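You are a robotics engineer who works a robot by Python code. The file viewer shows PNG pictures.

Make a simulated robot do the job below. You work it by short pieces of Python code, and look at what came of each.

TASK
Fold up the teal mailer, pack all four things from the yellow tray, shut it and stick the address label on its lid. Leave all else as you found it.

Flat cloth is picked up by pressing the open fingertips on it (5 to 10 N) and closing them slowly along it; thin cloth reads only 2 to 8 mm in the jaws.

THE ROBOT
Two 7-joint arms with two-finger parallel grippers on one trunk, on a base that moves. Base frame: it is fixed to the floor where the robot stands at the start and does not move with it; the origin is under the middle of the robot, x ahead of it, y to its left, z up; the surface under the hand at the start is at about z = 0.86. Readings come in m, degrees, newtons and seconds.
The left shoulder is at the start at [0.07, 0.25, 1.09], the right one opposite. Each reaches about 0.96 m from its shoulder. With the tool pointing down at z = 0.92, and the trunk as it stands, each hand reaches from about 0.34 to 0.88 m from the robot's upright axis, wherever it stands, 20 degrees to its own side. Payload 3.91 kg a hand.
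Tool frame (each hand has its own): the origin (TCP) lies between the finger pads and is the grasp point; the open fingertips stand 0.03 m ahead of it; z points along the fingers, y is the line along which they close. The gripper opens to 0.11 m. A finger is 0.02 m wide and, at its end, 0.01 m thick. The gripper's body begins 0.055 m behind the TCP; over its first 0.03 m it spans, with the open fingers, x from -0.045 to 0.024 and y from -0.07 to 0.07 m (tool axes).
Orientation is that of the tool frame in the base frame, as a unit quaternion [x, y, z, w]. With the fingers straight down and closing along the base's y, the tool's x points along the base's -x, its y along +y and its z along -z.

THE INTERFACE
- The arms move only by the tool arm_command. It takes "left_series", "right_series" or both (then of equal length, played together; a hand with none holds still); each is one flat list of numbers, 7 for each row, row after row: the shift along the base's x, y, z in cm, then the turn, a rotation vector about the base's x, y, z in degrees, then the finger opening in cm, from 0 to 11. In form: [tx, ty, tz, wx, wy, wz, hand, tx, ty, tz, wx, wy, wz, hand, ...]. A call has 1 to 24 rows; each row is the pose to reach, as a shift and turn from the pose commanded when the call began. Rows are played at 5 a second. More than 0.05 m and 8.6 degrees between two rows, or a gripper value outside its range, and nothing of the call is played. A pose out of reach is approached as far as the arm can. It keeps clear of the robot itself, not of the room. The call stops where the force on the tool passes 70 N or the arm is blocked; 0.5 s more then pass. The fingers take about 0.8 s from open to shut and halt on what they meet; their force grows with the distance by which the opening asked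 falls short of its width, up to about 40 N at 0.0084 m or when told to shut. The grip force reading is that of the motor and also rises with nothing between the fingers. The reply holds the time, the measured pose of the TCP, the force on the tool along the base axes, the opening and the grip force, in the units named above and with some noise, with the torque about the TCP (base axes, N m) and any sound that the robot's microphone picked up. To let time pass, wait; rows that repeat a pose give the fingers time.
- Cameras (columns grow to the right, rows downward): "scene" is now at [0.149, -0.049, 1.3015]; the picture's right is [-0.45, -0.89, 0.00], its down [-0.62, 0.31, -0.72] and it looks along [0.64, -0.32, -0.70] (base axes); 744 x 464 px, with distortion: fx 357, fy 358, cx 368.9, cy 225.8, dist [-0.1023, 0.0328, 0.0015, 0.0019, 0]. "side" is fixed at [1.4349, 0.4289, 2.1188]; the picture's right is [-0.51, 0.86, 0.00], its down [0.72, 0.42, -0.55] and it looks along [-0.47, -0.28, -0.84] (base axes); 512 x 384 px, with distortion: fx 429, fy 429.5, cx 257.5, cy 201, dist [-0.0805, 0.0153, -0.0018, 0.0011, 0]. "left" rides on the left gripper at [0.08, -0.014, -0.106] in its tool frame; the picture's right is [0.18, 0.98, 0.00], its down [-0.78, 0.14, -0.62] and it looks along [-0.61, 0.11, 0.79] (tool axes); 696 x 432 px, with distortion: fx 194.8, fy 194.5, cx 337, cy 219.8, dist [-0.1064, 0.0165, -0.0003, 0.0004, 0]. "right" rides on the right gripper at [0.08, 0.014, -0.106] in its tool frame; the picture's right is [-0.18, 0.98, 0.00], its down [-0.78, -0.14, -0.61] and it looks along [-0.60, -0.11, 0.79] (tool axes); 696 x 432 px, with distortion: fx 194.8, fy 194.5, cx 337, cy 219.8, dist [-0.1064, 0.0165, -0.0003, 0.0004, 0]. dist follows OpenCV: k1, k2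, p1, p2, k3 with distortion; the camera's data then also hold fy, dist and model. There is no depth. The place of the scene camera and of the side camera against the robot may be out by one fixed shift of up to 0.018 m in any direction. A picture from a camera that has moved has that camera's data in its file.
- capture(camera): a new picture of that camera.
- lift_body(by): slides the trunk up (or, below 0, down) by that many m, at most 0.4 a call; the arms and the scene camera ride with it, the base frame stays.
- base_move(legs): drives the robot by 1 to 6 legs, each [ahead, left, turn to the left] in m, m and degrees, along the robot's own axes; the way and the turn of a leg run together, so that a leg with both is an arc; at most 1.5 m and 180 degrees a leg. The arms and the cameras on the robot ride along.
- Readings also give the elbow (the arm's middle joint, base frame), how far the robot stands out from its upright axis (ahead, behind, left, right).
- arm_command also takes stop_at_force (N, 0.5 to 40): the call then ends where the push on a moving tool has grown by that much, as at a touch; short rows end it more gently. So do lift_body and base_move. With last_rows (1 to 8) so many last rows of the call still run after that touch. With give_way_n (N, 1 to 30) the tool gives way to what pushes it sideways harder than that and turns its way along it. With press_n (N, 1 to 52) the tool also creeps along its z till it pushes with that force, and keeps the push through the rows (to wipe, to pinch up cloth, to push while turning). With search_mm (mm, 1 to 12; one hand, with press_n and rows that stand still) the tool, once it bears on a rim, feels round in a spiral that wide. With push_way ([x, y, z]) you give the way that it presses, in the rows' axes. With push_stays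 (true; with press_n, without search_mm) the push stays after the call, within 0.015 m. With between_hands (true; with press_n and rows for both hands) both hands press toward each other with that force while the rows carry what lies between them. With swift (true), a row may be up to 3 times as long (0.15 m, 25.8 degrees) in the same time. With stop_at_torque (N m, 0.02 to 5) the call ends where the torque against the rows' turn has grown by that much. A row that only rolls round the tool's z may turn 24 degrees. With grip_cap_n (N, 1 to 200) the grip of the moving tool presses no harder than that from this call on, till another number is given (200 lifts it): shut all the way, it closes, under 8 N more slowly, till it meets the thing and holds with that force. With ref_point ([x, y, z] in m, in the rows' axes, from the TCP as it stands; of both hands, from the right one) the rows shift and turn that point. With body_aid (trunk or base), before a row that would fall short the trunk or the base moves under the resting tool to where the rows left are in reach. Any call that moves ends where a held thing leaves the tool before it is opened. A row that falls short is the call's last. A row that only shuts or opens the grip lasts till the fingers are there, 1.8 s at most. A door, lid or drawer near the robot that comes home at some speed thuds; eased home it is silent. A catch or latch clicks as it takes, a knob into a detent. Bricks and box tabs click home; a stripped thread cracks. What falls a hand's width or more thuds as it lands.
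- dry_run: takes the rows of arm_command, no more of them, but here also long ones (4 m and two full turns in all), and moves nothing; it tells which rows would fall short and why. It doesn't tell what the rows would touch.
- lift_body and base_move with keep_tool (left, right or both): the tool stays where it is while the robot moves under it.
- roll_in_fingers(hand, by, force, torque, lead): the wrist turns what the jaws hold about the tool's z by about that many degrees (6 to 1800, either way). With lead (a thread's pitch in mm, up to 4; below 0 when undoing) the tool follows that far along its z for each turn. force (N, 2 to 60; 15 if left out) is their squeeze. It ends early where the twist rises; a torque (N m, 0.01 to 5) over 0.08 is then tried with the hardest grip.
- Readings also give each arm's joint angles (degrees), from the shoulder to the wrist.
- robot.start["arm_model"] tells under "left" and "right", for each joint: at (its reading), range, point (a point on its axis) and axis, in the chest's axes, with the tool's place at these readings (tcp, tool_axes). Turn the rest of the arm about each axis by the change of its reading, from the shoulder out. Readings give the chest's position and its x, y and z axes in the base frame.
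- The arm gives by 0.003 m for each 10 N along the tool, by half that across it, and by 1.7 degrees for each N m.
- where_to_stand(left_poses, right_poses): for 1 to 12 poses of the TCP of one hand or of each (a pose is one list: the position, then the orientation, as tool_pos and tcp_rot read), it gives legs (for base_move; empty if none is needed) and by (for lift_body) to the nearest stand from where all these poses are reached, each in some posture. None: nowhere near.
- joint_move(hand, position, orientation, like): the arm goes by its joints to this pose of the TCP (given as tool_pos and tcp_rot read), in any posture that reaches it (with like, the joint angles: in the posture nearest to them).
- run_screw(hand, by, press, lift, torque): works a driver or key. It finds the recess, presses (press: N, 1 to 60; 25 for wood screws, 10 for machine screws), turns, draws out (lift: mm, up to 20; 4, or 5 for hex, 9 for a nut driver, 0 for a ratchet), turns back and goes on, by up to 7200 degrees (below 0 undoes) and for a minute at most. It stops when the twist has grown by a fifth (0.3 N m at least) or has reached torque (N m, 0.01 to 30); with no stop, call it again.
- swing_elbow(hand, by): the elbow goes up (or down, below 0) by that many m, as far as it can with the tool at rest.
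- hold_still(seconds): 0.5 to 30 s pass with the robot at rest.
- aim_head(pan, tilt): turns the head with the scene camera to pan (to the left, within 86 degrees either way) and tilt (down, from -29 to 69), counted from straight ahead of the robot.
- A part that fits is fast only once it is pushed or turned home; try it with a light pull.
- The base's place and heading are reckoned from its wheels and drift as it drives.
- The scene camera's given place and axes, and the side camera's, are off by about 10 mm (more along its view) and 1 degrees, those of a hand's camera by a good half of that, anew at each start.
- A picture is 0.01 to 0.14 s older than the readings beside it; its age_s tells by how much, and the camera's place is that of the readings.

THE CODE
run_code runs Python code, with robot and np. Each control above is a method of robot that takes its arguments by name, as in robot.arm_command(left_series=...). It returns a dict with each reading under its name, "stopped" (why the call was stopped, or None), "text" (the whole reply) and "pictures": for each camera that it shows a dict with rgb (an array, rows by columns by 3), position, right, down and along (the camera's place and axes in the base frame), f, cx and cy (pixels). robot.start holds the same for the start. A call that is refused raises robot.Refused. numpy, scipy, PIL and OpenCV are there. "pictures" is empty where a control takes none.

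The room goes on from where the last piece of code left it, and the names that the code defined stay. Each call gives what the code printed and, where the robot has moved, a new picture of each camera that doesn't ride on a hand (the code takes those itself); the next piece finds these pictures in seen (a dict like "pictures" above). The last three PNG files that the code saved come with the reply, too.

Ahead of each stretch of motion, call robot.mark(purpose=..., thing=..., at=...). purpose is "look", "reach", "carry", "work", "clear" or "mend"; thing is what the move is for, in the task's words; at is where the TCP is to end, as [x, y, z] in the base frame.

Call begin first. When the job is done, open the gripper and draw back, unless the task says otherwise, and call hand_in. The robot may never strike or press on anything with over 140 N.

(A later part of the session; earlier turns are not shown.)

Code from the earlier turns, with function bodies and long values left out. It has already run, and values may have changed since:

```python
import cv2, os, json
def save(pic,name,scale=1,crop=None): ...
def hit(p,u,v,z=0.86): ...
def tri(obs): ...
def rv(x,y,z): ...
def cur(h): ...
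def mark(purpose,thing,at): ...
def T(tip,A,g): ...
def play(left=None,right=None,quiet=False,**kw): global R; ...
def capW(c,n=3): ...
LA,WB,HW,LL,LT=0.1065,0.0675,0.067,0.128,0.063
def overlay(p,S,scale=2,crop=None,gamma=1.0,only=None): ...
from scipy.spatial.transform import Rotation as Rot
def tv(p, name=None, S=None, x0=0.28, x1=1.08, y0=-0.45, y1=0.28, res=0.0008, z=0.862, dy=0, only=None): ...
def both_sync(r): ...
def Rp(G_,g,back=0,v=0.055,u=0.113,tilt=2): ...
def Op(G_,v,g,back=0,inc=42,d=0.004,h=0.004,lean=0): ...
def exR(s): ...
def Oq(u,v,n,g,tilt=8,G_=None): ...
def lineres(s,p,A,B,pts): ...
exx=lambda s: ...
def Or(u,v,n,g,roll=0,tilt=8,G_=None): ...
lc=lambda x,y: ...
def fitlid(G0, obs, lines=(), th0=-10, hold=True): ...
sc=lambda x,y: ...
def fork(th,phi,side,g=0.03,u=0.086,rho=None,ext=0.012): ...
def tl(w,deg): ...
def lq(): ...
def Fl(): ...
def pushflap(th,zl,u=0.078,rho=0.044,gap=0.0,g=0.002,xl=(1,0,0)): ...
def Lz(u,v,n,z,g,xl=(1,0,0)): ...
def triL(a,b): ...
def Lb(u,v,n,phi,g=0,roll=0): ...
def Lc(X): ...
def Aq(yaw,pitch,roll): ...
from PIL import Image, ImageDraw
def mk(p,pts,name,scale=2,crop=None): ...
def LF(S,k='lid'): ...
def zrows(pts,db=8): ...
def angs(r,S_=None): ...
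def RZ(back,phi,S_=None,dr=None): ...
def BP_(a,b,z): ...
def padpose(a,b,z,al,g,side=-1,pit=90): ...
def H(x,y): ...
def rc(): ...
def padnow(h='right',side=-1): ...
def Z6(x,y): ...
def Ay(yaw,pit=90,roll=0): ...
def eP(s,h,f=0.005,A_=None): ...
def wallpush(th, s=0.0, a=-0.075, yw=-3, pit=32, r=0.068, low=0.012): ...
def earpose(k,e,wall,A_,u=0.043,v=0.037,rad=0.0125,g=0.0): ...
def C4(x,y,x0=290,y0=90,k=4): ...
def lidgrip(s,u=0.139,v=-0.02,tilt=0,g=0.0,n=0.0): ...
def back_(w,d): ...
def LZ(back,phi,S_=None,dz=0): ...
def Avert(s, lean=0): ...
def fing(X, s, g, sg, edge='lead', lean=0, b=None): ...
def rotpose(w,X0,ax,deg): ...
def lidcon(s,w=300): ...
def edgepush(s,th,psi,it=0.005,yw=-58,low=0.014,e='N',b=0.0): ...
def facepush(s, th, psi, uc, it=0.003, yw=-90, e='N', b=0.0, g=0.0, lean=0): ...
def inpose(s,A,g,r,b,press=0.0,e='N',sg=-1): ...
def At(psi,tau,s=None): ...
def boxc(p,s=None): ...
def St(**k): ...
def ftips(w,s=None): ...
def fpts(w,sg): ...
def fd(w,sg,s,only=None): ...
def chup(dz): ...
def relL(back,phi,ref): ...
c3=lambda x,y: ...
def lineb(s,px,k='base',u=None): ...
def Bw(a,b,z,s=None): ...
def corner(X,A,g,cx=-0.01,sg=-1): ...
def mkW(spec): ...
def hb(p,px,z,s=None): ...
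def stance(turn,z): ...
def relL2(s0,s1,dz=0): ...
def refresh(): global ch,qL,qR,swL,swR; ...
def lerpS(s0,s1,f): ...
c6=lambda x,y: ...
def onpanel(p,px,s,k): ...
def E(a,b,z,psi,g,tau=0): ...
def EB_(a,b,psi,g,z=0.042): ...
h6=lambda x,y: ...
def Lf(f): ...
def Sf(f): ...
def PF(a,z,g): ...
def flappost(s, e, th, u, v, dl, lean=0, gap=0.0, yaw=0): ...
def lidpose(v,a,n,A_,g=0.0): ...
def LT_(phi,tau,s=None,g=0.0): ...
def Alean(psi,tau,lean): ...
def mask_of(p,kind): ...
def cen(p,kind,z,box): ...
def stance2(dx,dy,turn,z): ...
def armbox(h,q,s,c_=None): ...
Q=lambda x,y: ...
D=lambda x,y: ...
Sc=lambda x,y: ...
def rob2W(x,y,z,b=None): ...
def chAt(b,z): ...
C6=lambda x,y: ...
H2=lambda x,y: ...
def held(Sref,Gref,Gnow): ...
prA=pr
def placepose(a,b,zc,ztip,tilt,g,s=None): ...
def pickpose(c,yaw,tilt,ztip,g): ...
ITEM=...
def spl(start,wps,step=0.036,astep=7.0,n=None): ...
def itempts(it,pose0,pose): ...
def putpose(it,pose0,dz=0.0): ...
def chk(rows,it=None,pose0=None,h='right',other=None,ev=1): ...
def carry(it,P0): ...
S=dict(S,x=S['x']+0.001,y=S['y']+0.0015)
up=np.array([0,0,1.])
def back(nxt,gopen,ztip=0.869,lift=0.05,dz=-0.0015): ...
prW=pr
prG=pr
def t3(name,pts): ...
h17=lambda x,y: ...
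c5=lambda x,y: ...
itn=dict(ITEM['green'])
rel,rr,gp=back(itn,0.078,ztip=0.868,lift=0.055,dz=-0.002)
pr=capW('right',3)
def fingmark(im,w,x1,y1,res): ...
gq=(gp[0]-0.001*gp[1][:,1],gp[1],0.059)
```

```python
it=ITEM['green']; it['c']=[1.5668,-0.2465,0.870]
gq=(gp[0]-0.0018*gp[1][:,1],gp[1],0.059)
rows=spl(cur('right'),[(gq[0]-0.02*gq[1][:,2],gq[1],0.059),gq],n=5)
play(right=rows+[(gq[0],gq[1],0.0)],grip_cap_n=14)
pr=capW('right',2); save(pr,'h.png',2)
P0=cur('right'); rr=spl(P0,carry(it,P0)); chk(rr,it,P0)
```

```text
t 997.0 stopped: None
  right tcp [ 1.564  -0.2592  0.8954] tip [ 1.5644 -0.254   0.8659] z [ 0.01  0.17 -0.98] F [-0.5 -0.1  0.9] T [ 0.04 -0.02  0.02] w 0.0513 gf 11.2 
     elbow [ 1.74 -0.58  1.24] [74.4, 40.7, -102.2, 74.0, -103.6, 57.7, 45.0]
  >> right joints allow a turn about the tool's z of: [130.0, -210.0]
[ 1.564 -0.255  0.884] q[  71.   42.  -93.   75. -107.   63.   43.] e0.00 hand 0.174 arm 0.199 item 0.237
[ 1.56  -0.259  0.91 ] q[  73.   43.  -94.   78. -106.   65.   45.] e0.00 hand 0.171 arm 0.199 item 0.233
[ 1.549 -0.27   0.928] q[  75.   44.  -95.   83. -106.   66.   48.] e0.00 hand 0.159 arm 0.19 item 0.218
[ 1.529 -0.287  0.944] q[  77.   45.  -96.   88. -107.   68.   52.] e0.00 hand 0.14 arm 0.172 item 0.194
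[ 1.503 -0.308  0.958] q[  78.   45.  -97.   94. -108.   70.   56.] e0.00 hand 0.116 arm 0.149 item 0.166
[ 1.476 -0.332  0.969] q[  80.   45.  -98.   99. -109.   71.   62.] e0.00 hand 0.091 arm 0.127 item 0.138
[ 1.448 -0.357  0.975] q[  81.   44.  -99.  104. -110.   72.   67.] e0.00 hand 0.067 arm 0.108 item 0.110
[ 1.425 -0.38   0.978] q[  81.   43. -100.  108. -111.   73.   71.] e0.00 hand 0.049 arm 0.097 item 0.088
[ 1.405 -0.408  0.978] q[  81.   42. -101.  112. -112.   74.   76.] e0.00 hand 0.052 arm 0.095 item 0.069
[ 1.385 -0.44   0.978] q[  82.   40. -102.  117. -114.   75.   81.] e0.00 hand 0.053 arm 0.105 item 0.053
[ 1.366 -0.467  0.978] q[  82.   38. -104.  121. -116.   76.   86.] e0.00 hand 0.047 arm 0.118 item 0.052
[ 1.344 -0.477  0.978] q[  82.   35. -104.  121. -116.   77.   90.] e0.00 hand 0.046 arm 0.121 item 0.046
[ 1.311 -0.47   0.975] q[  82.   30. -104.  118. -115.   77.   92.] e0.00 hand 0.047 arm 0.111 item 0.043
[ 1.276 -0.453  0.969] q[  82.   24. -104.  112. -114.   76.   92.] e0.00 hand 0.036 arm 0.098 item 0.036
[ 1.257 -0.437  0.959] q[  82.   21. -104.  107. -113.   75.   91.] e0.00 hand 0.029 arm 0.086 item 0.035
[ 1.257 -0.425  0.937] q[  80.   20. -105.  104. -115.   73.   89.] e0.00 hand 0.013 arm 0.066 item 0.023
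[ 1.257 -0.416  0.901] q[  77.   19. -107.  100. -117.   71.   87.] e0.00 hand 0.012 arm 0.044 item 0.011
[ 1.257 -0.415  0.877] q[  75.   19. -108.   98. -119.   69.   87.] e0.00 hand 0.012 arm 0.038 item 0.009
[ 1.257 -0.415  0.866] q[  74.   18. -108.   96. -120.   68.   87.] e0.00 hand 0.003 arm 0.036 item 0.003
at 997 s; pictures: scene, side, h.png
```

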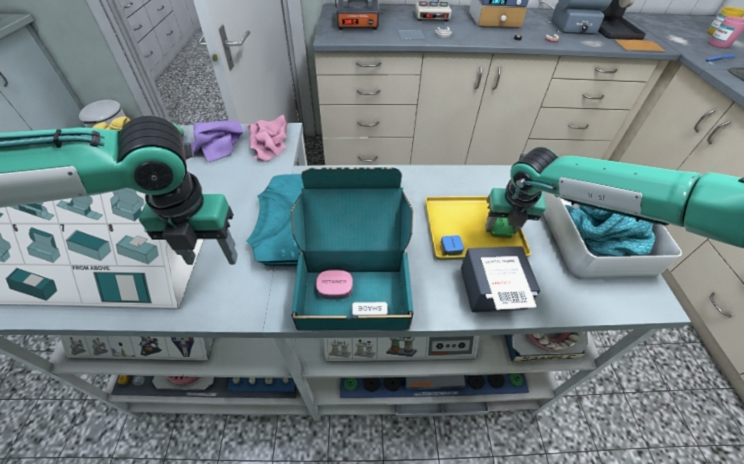

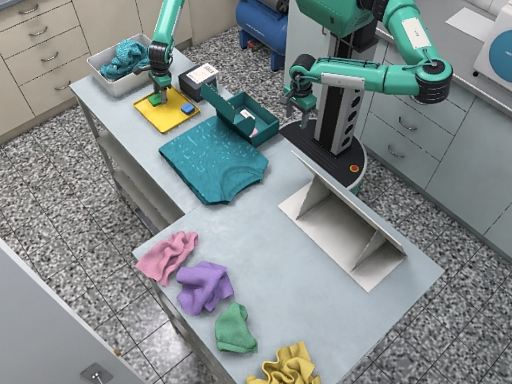

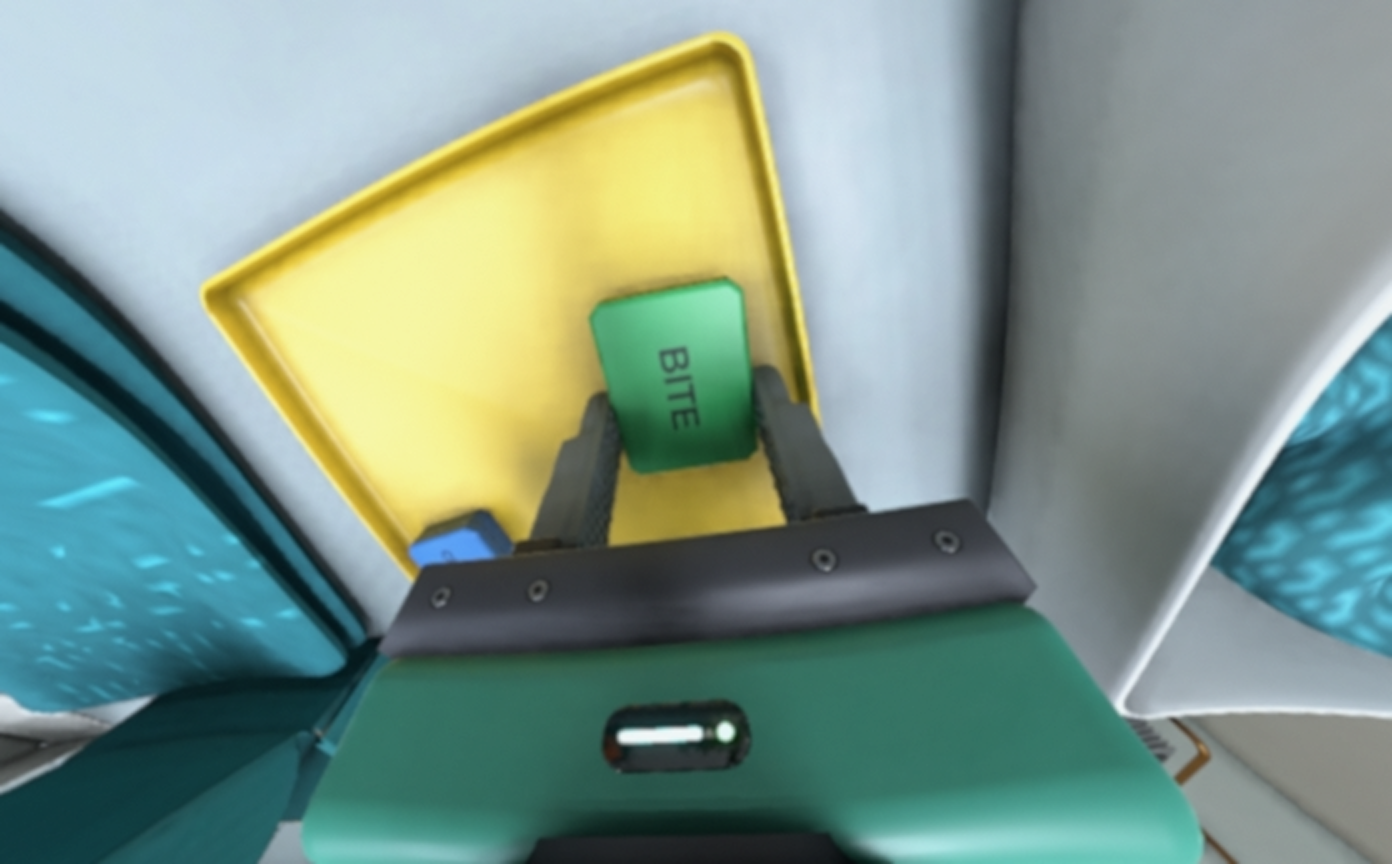

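```python
it['c']=[1.5652,-0.2465,0.87]; w=carry(it,P0); w[-1]=(w[-1][0]+0.001*up,w[-1][1],0); rr=spl(P0,w)
mark('carry','green bite box',rr[-1][0])
play(right=rr)
pr=capW('right',2); Image.fromarray(overlay(pr,S,2)).save('h.png')
ITEM['blue'].update(c=[1.4385,-0.3040,0.873],w=0.045,d=0.045,h=0.018,tilt=0,yaw=3.5)
itn=ITEM['blue']
rel,rr,gp=back(itn,0.060,ztip=0.869,lift=0.07,dz=-0.001); chk(rr)
```

```text
t 1001.8 stopped: None
  right tcp [ 1.2599 -0.4215  0.8969] tip [ 1.26   -0.4164  0.8673] z [ 0.    0.17 -0.99] F [ 0.4  0.1 -0.2] T [ 0.01  0.01 -0.01] w 0.0513 gf 11.7 
     elbow [ 1.6  -0.52  1.21] [72.9, 18.9, -106.4, 97.3, -120.4, 70.4, 86.9]
  >> right joints allow a turn about the tool's z of: [120.0, -270.0]
[ 1.26  -0.416  0.882] q[  75.   19. -107.   98. -118.   70.   87.] e0.00 hand 0.005 arm 0.039
[ 1.261 -0.42   0.913] q[  78.   20. -106.  102. -116.   72.   88.] e0.00 hand 0.004 arm 0.05
[ 1.268 -0.436  0.942] q[  80.   22. -105.  107. -115.   75.   90.] e0.00 hand 0.011 arm 0.073
[ 1.283 -0.45   0.957] q[  81.   25. -105.  111. -114.   76.   91.] e0.00 hand 0.025 arm 0.088
[ 1.313 -0.466  0.967] q[  82.   30. -104.  116. -114.   77.   90.] e0.00 hand 0.043 arm 0.101
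[ 1.344 -0.474  0.973] q[  82.   35. -104.  119. -114.   77.   88.] e0.00 hand 0.041 arm 0.112
[ 1.37  -0.466  0.977] q[  82.   39. -103.  119. -112.   76.   83.] e0.00 hand 0.046 arm 0.113
[ 1.397 -0.444  0.979] q[  82.   42. -102.  116. -110.   76.   76.] e0.00 hand 0.059 arm 0.109
[ 1.419 -0.416  0.981] q[  82.   43. -100.  111. -106.   76.   68.] e0.00 hand 0.062 arm 0.105
[ 1.43  -0.389  0.982] q[  82.   43.  -99.  106. -103.   76.   62.] e0.00 hand 0.055 arm 0.102
[ 1.434 -0.363  0.976] q[  81.   41.  -99.  100. -101.   76.   58.] e0.00 hand 0.053 arm 0.096
[ 1.437 -0.336  0.961] q[  80.   38.  -98.   93. -100.   75.   52.] e0.00 hand 0.054 arm 0.091
[ 1.438 -0.314  0.946] q[ 79.  36. -98.  86. -99.  75.  48.] e0.00 hand 0.056 arm 0.088
[ 1.438 -0.304  0.939] q[ 78.  34. -98.  83. -98.  75.  46.] e0.00 hand 0.057 arm 0.087
at 1002 s; pictures: scene, side, h.png
```

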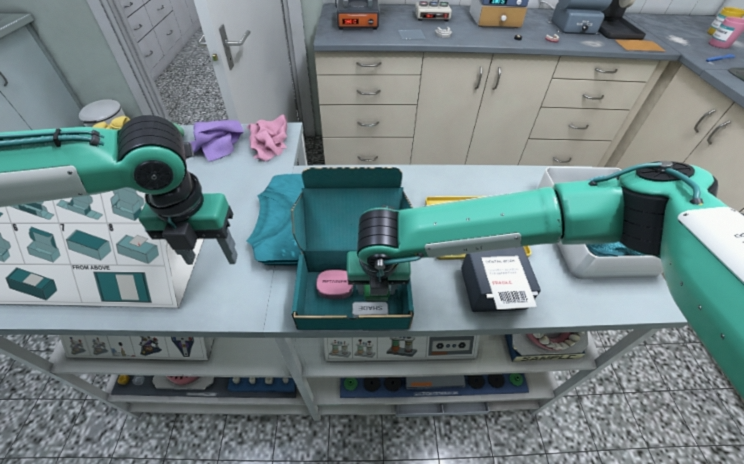

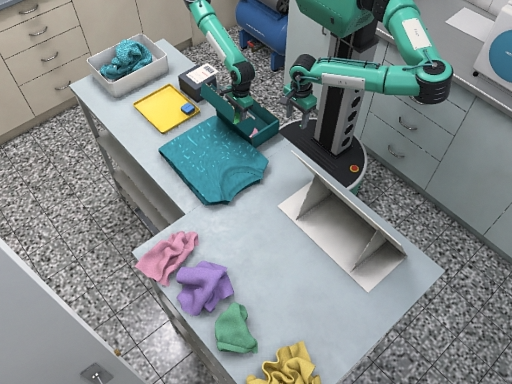

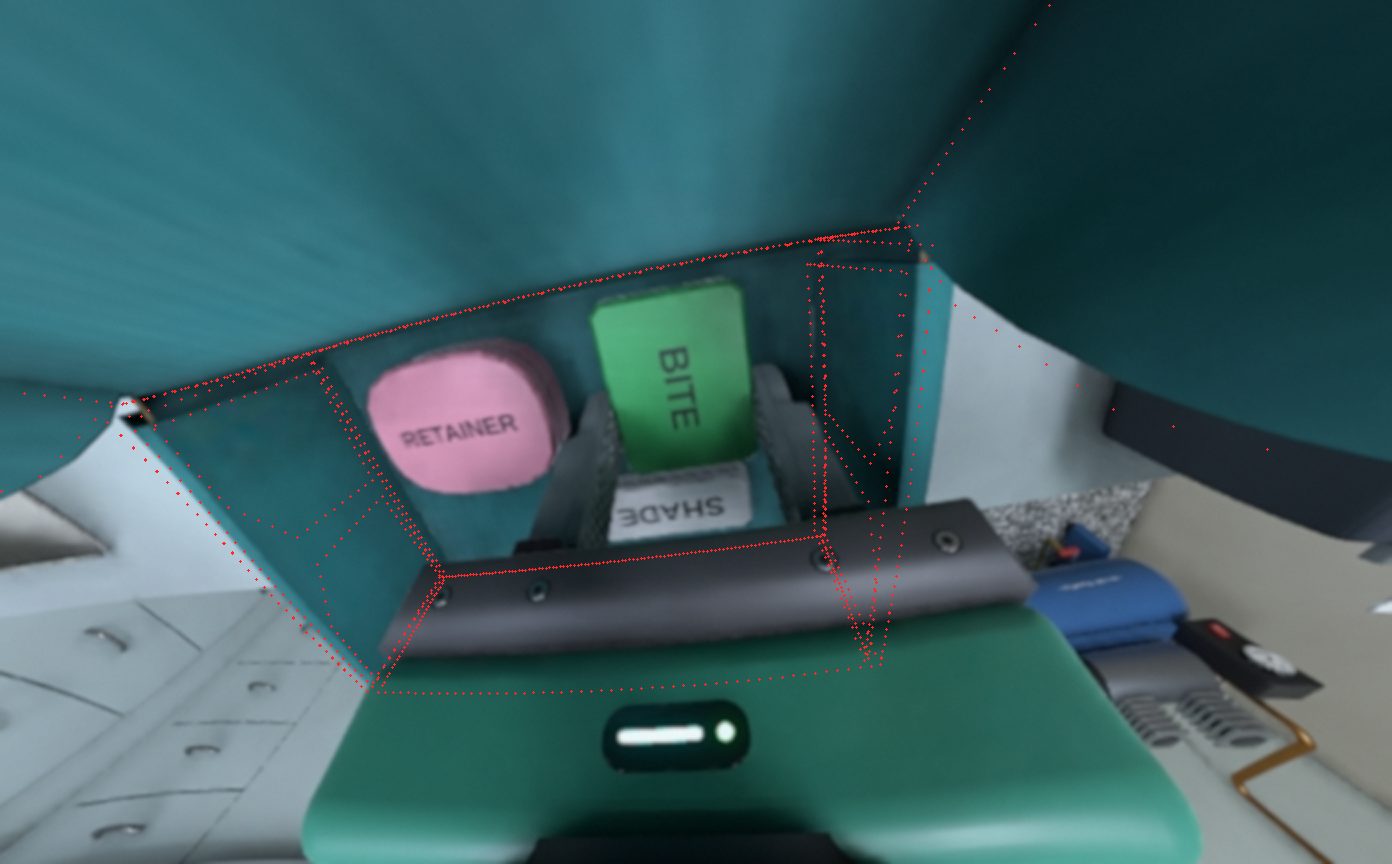

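```python
p,A,_=cur('right'); p=p-0.001*up; gopen=0.059
rel=[(p,A,0.0),(p,A,gopen)]
gp=pickpose(itn['c'],itn['yaw'],0,0.869,0.054); An=gp[1]
sl=lambda f:Rot.from_rotvec(Rot.from_matrix(An@A.T).as_rotvec()*f).as_matrix()@A
a,b,_=boxc(p+0.03*A[:,2],S)
w=[(p+0.03*up+[-0.001,-0.002,0],A,gopen),T(Bw(a,-0.012,0.092),A,gopen),T(Bw(0.135,-0.040,0.114),sl(0.15),gp[2]),T([1.425,-0.39,0.982],sl(0.6),gp[2]),(gp[0]-0.065*An[:,2],An,gp[2])]
rr=spl((p,A,gopen),w)
play(right=rel,quiet=True)
mark('reach','blue crown box',gp[0])
play(right=rr)
pr=capW('right',3)
Image.fromarray(np.hstack([fingmark(tv(pr,None,None,1.38,1.49,-0.35,-0.25,0.0002,z),gp,1.49,-0.25,0.0002) for z in (0.864,0.872,0.881)])).save('d.png'); save(pr,'h.png',2)
```

```text
t 1005.9 stopped: None
  right tcp [ 1.4383 -0.3042  0.964 ] tip [ 1.4382 -0.3042  0.934 ] z [-0.  0. -1.] F [0.3 0.1 1.9] T [ 0.01 -0.02 -0.01] w 0.0537 gf 0.0 
     elbow [ 1.7  -0.55  1.27] [80.0, 33.9, -100.9, 83.4, -96.8, 72.4, 46.8]
  >> right joints allow a turn about the tool's z of: [120.0, -210.0]
at 1006 s; pictures: scene, side, d.png, h.png
```

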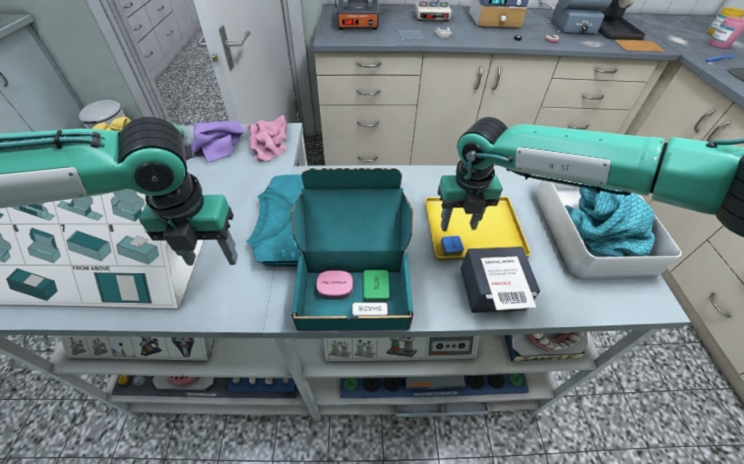

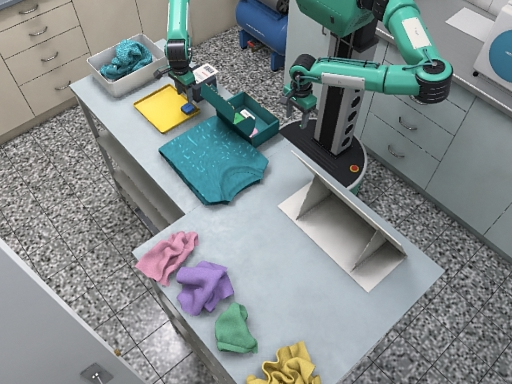

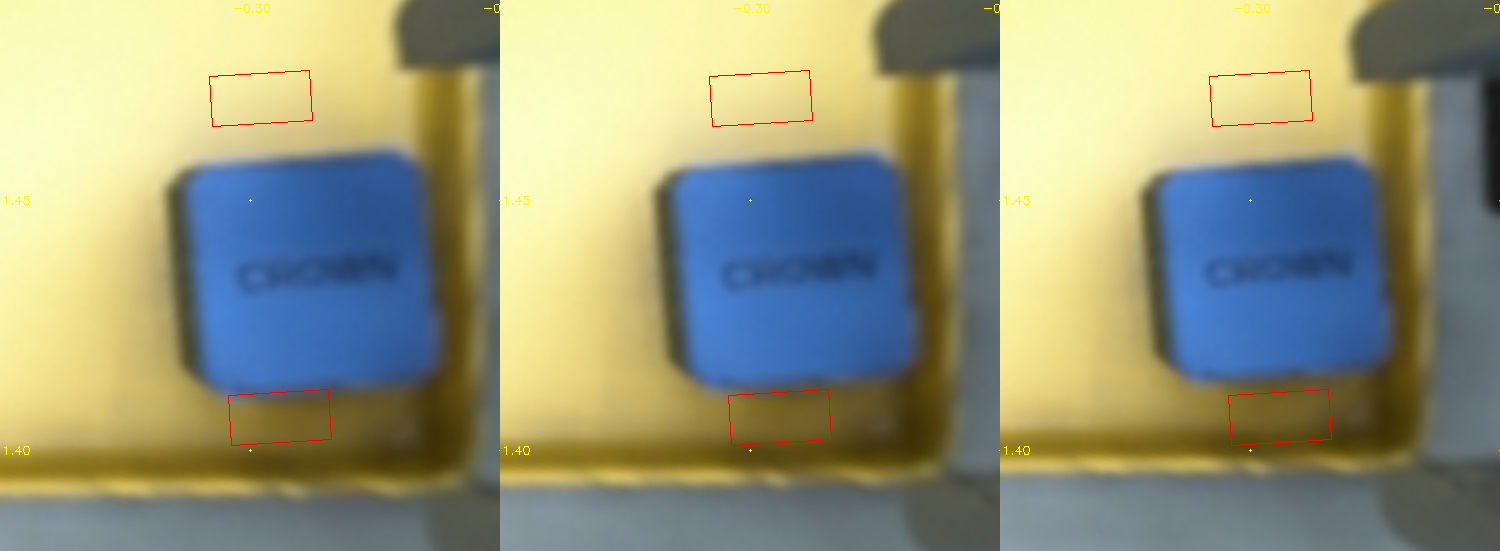

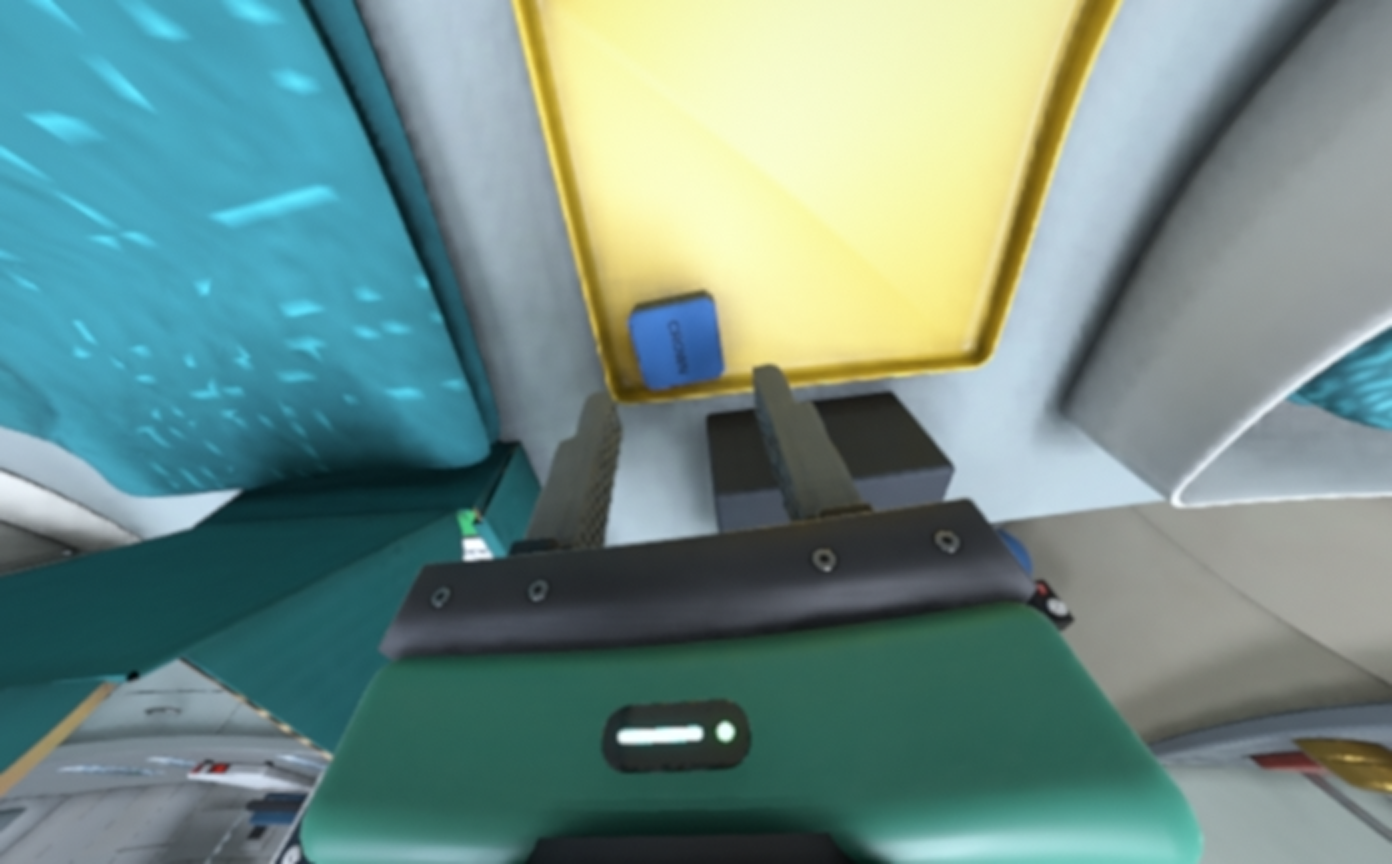

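```python
it=ITEM['blue']; it.update(c=[1.4372,-0.3040,0.873],w=0.043)
gq=pickpose(it['c'],it['yaw'],0,0.869,0.051)
rows=spl(cur('right'),[gq],n=4)
play(right=rows+[(gq[0],gq[1],0.0)],grip_cap_n=14)
pr=capW('right',2); pl=capW('left',3); Image.fromarray(np.vstack([overlay(pr,None,1.5),overlay(pl,S,4,(380,70,641,240))])).save('h.png')
P0=cur('right'); it['b']=-0.0245; w=carry(it,P0); w[1]=(np.array([1.418,-0.39,P0[0][2]+0.105]),w[1][1],0); rr=spl(P0,w); chk(rr,it,P0,other=[cur('left')]*len(rr))
```

```text
t 1009.1 stopped: None
  right tcp [ 1.4378 -0.3025  0.8985] tip [ 1.4375 -0.3025  0.8685] z [-0.01  0.   -1.  ] F [-0.2  0.6  0.2] T [ 0.03  0.02 -0.01] w 0.0429 gf 11.6 
     elbow [ 1.68 -0.55  1.23] [74.4, 31.4, -101.9, 77.8, -99.3, 67.4, 45.0]
  >> right joints allow a turn about the tool's z of: [130.0, -210.0]
[ 1.437 -0.303  0.886] q[  74.   32.  -98.   78. -100.   70.   44.] e0.00 hand 0.054 arm 0.077 item 0.106 other 0.336
[ 1.434 -0.309  0.915] q[ 76.  33. -98.  82. -99.  73.  46.] e0.00 hand 0.051 arm 0.077 item 0.102 other 0.326
[ 1.43  -0.329  0.941] q[ 78.  36. -98.  88. -99.  74.  50.] e0.00 hand 0.048 arm 0.079 item 0.093 other 0.315
[ 1.425 -0.36   0.962] q[ 80.  38. -99.  96. -99.  76.  56.] e0.00 hand 0.042 arm 0.082 item 0.090 other 0.302
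[ 1.418 -0.389  0.973] q[  81.   40.  -99.  102. -100.   76.   61.] e0.00 hand 0.039 arm 0.086 item 0.083 other 0.292
[ 1.404 -0.418  0.977] q[  82.   40. -100.  107. -101.   77.   67.] e0.00 hand 0.048 arm 0.088 item 0.071 other 0.277
[ 1.381 -0.448  0.979] q[  82.   39. -101.  112. -102.   77.   74.] e0.00 hand 0.056 arm 0.093 item 0.061 other 0.254
[ 1.354 -0.467  0.98 ] q[  83.   36. -102.  114. -102.   77.   79.] e0.00 hand 0.051 arm 0.097 item 0.048 other 0.227
[ 1.326 -0.468  0.98 ] q[  83.   31. -103.  113. -102.   77.   82.] e0.00 hand 0.051 arm 0.092 item 0.045 other 0.198
[ 1.29  -0.465  0.978] q[  83.   26. -103.  110. -101.   77.   84.] e0.00 hand 0.048 arm 0.09 item 0.043 other 0.163
[ 1.252 -0.461  0.974] q[  83.   20. -103.  106. -101.   76.   86.] e0.00 hand 0.049 arm 0.096 item 0.046 other 0.126
[ 1.218 -0.458  0.969] q[  83.   15. -103.  101. -100.   76.   87.] e0.00 hand 0.053 arm 0.105 item 0.042 other 0.092
[ 1.193 -0.457  0.962] q[  82.   12. -104.   98. -100.   76.   88.] e0.00 hand 0.05 arm 0.1 item 0.038 other 0.068
[ 1.177 -0.456  0.941] q[  81.    9. -105.   95. -101.   74.   88.] e0.00 hand 0.032 arm 0.082 item 0.026 other 0.056
[ 1.167 -0.456  0.905] q[  78.    7. -107.   91. -103.   72.   87.] e0.00 hand 0.019 arm 0.06 item 0.023 other 0.065
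[ 1.166 -0.456  0.88 ] q[  76.    6. -108.   89. -105.   70.   87.] e0.00 hand 0.019 arm 0.054 item 0.014 other 0.064
[ 1.166 -0.456  0.869] q[  75.    6. -109.   88. -105.   69.   86.] e0.00 hand 0.007 arm 0.051 item 0.003 other 0.065
at 1009 s; pictures: scene, side, h.png
```

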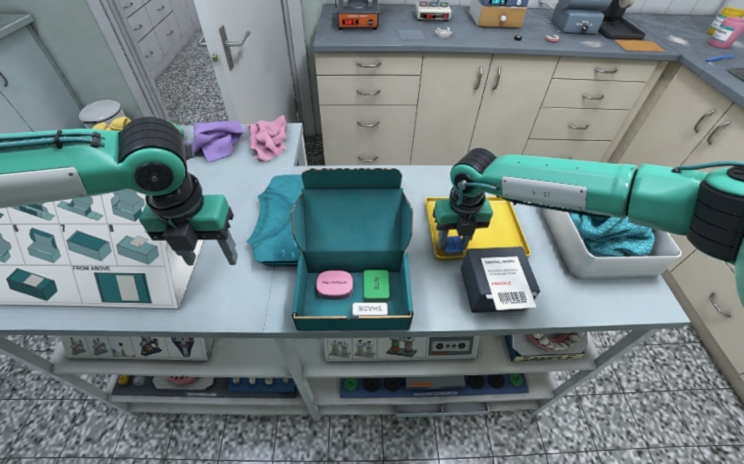

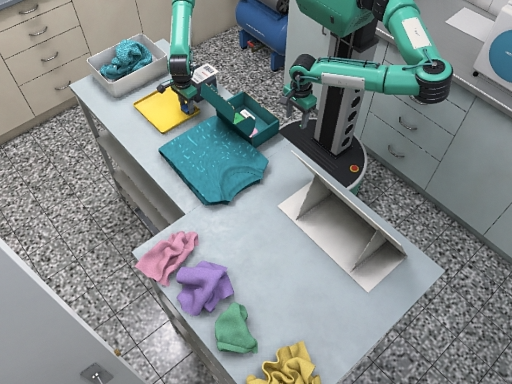

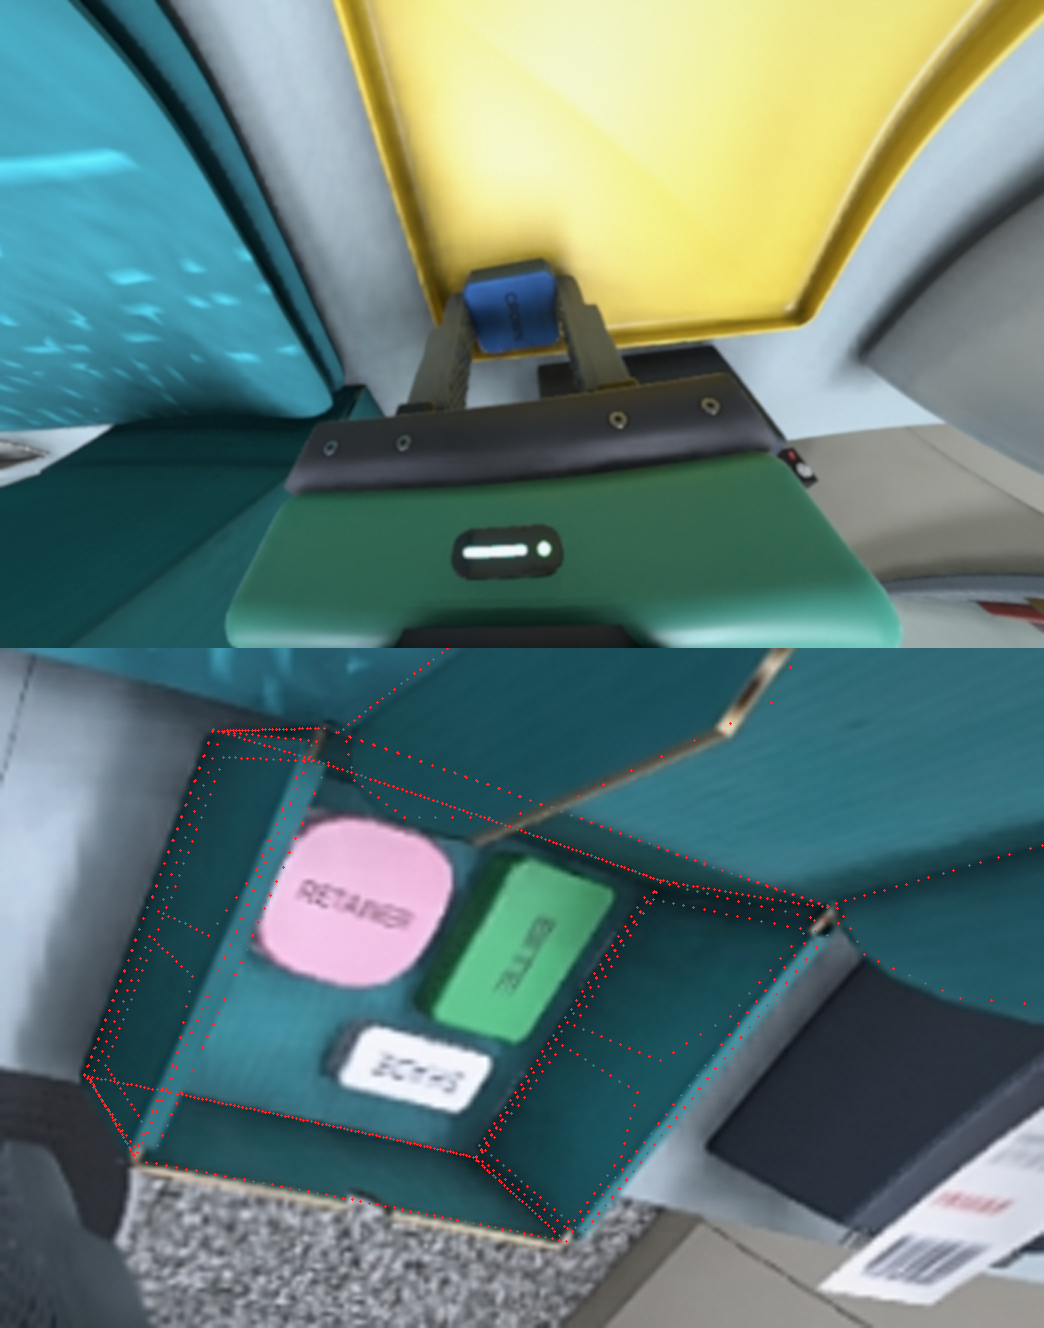

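```python
L4=lambda x,y:(380+(x+.5)/4-.5,70+(y-648+.5)/4-.5)
for z in (0.885,0.89): print(z,boxc(hit(pl,*L4(350,986),z),S),boxc(hit(pl,*L4(355,816),z),S),boxc(hit(pl,*L4(453,885),z),S))
print(boxc(hit(pl,*L4(340,1075),0.876),S))
pf=boxc(hit(pl,*L4(350,986),0.888),S)[1]
it['b']=min(-0.0245,pf-0.0255); print(pf,it['b'])
w=carry(it,P0); w[1]=(np.array([1.418,-0.39,P0[0][2]+0.105]),w[1][1],0); rr=spl(P0,w)
if it['b']>-0.031:
    mark('carry','blue crown box',rr[-1][0])
    play(right=rr)
    pr=capW('right',3); Image.fromarray(overlay(pr,S,2)).save('h.png')
```

```text
0.885 [-0.0257 -0.002   0.0238] [-0.0557  0.0535  0.0238] [-0.0054  0.042   0.0238]
0.89 [-0.0295 -0.0012  0.0288] [-0.059   0.0533  0.0288] [-0.0096  0.0421  0.0288]
[-0.0023 -0.0394  0.0148]
-0.0015268044334548327 -0.027026804433454833
t 1012.9 stopped: None
  right tcp [ 1.1651 -0.4595  0.8981] tip [ 1.1649 -0.4595  0.8681] z [-0.01  0.   -1.  ] F [ 0.4 -1.   0.1] T [ 0.03 -0.01  0.  ] w 0.0429 gf 11.6 
     elbow [ 1.52 -0.5   1.2 ] [72.5, 6.6, -105.2, 89.5, -108.4, 72.8, 87.1]
  >> right joints allow a turn about the tool's z of: [90.0, -260.0]
at 1013 s; pictures: scene, side, h.png
```

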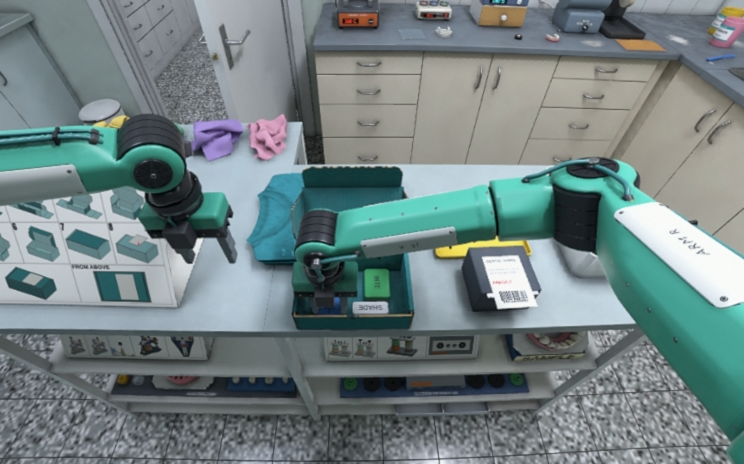

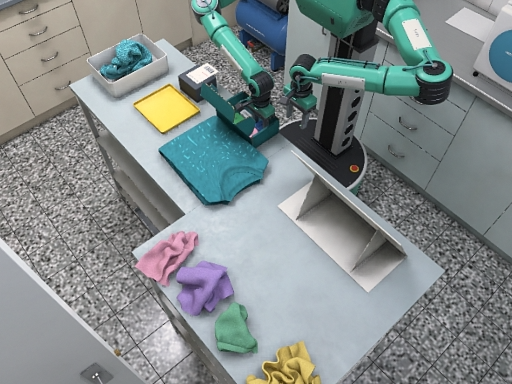

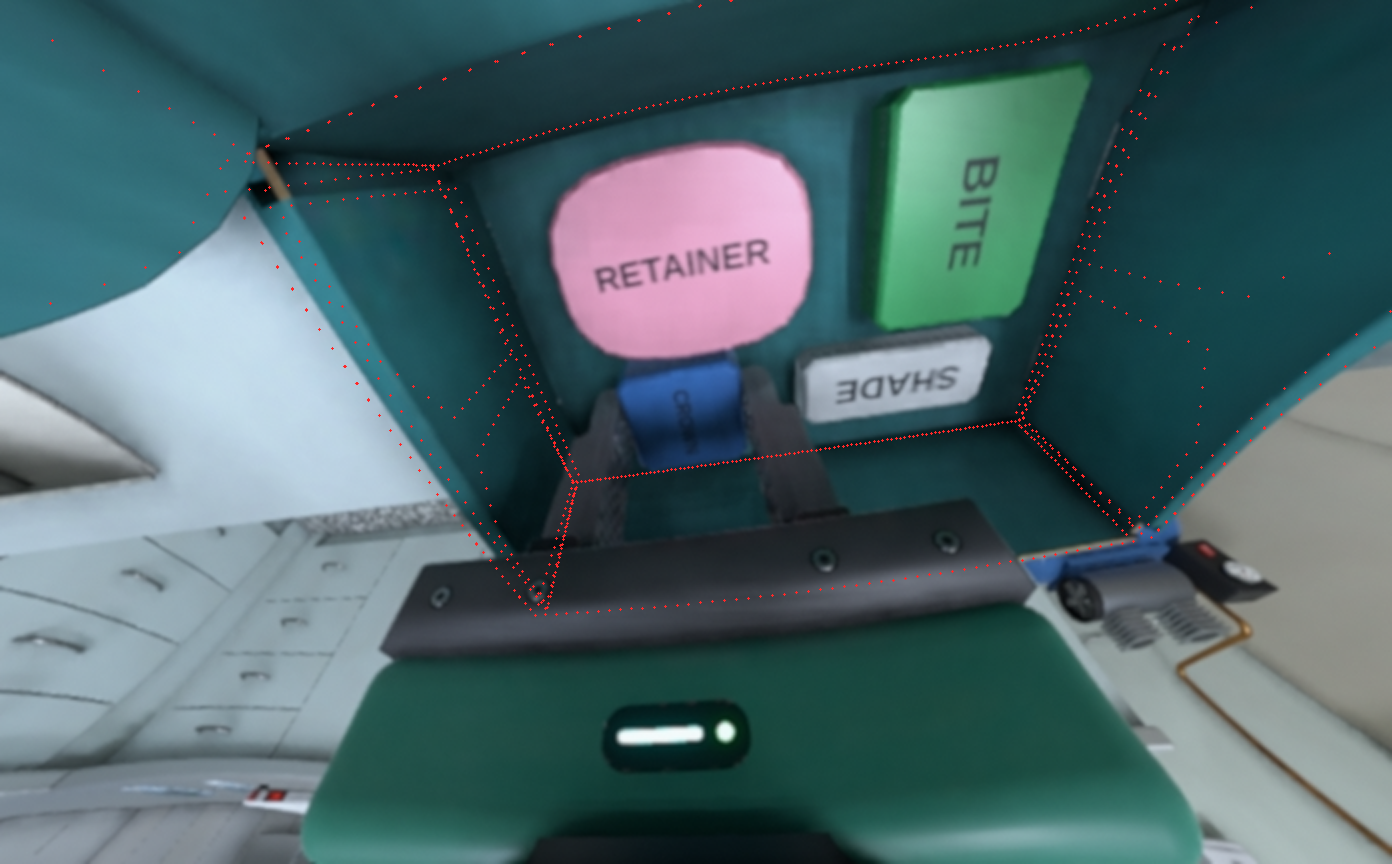

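```python
prB=pr; pl=capW('left',4); ps=capW('scene',4); pd=capW('side',4)
print(LL,HW,WB,LA)
Image.fromarray(overlay(pl,S,4,(370,0,696,240),gamma=0.7)).save('hl.png')
Image.fromarray(overlay(prB,None,6,(60,0,260,160),gamma=0.6)).save('h.png')
Image.fromarray(overlay(pd,S,10,(185,70,295,150),gamma=0.7)).save('d.png')
```

```text
0.128 0.067 0.0675 0.1065
at 1013 s; pictures: hl.png, h.png, d.png
```

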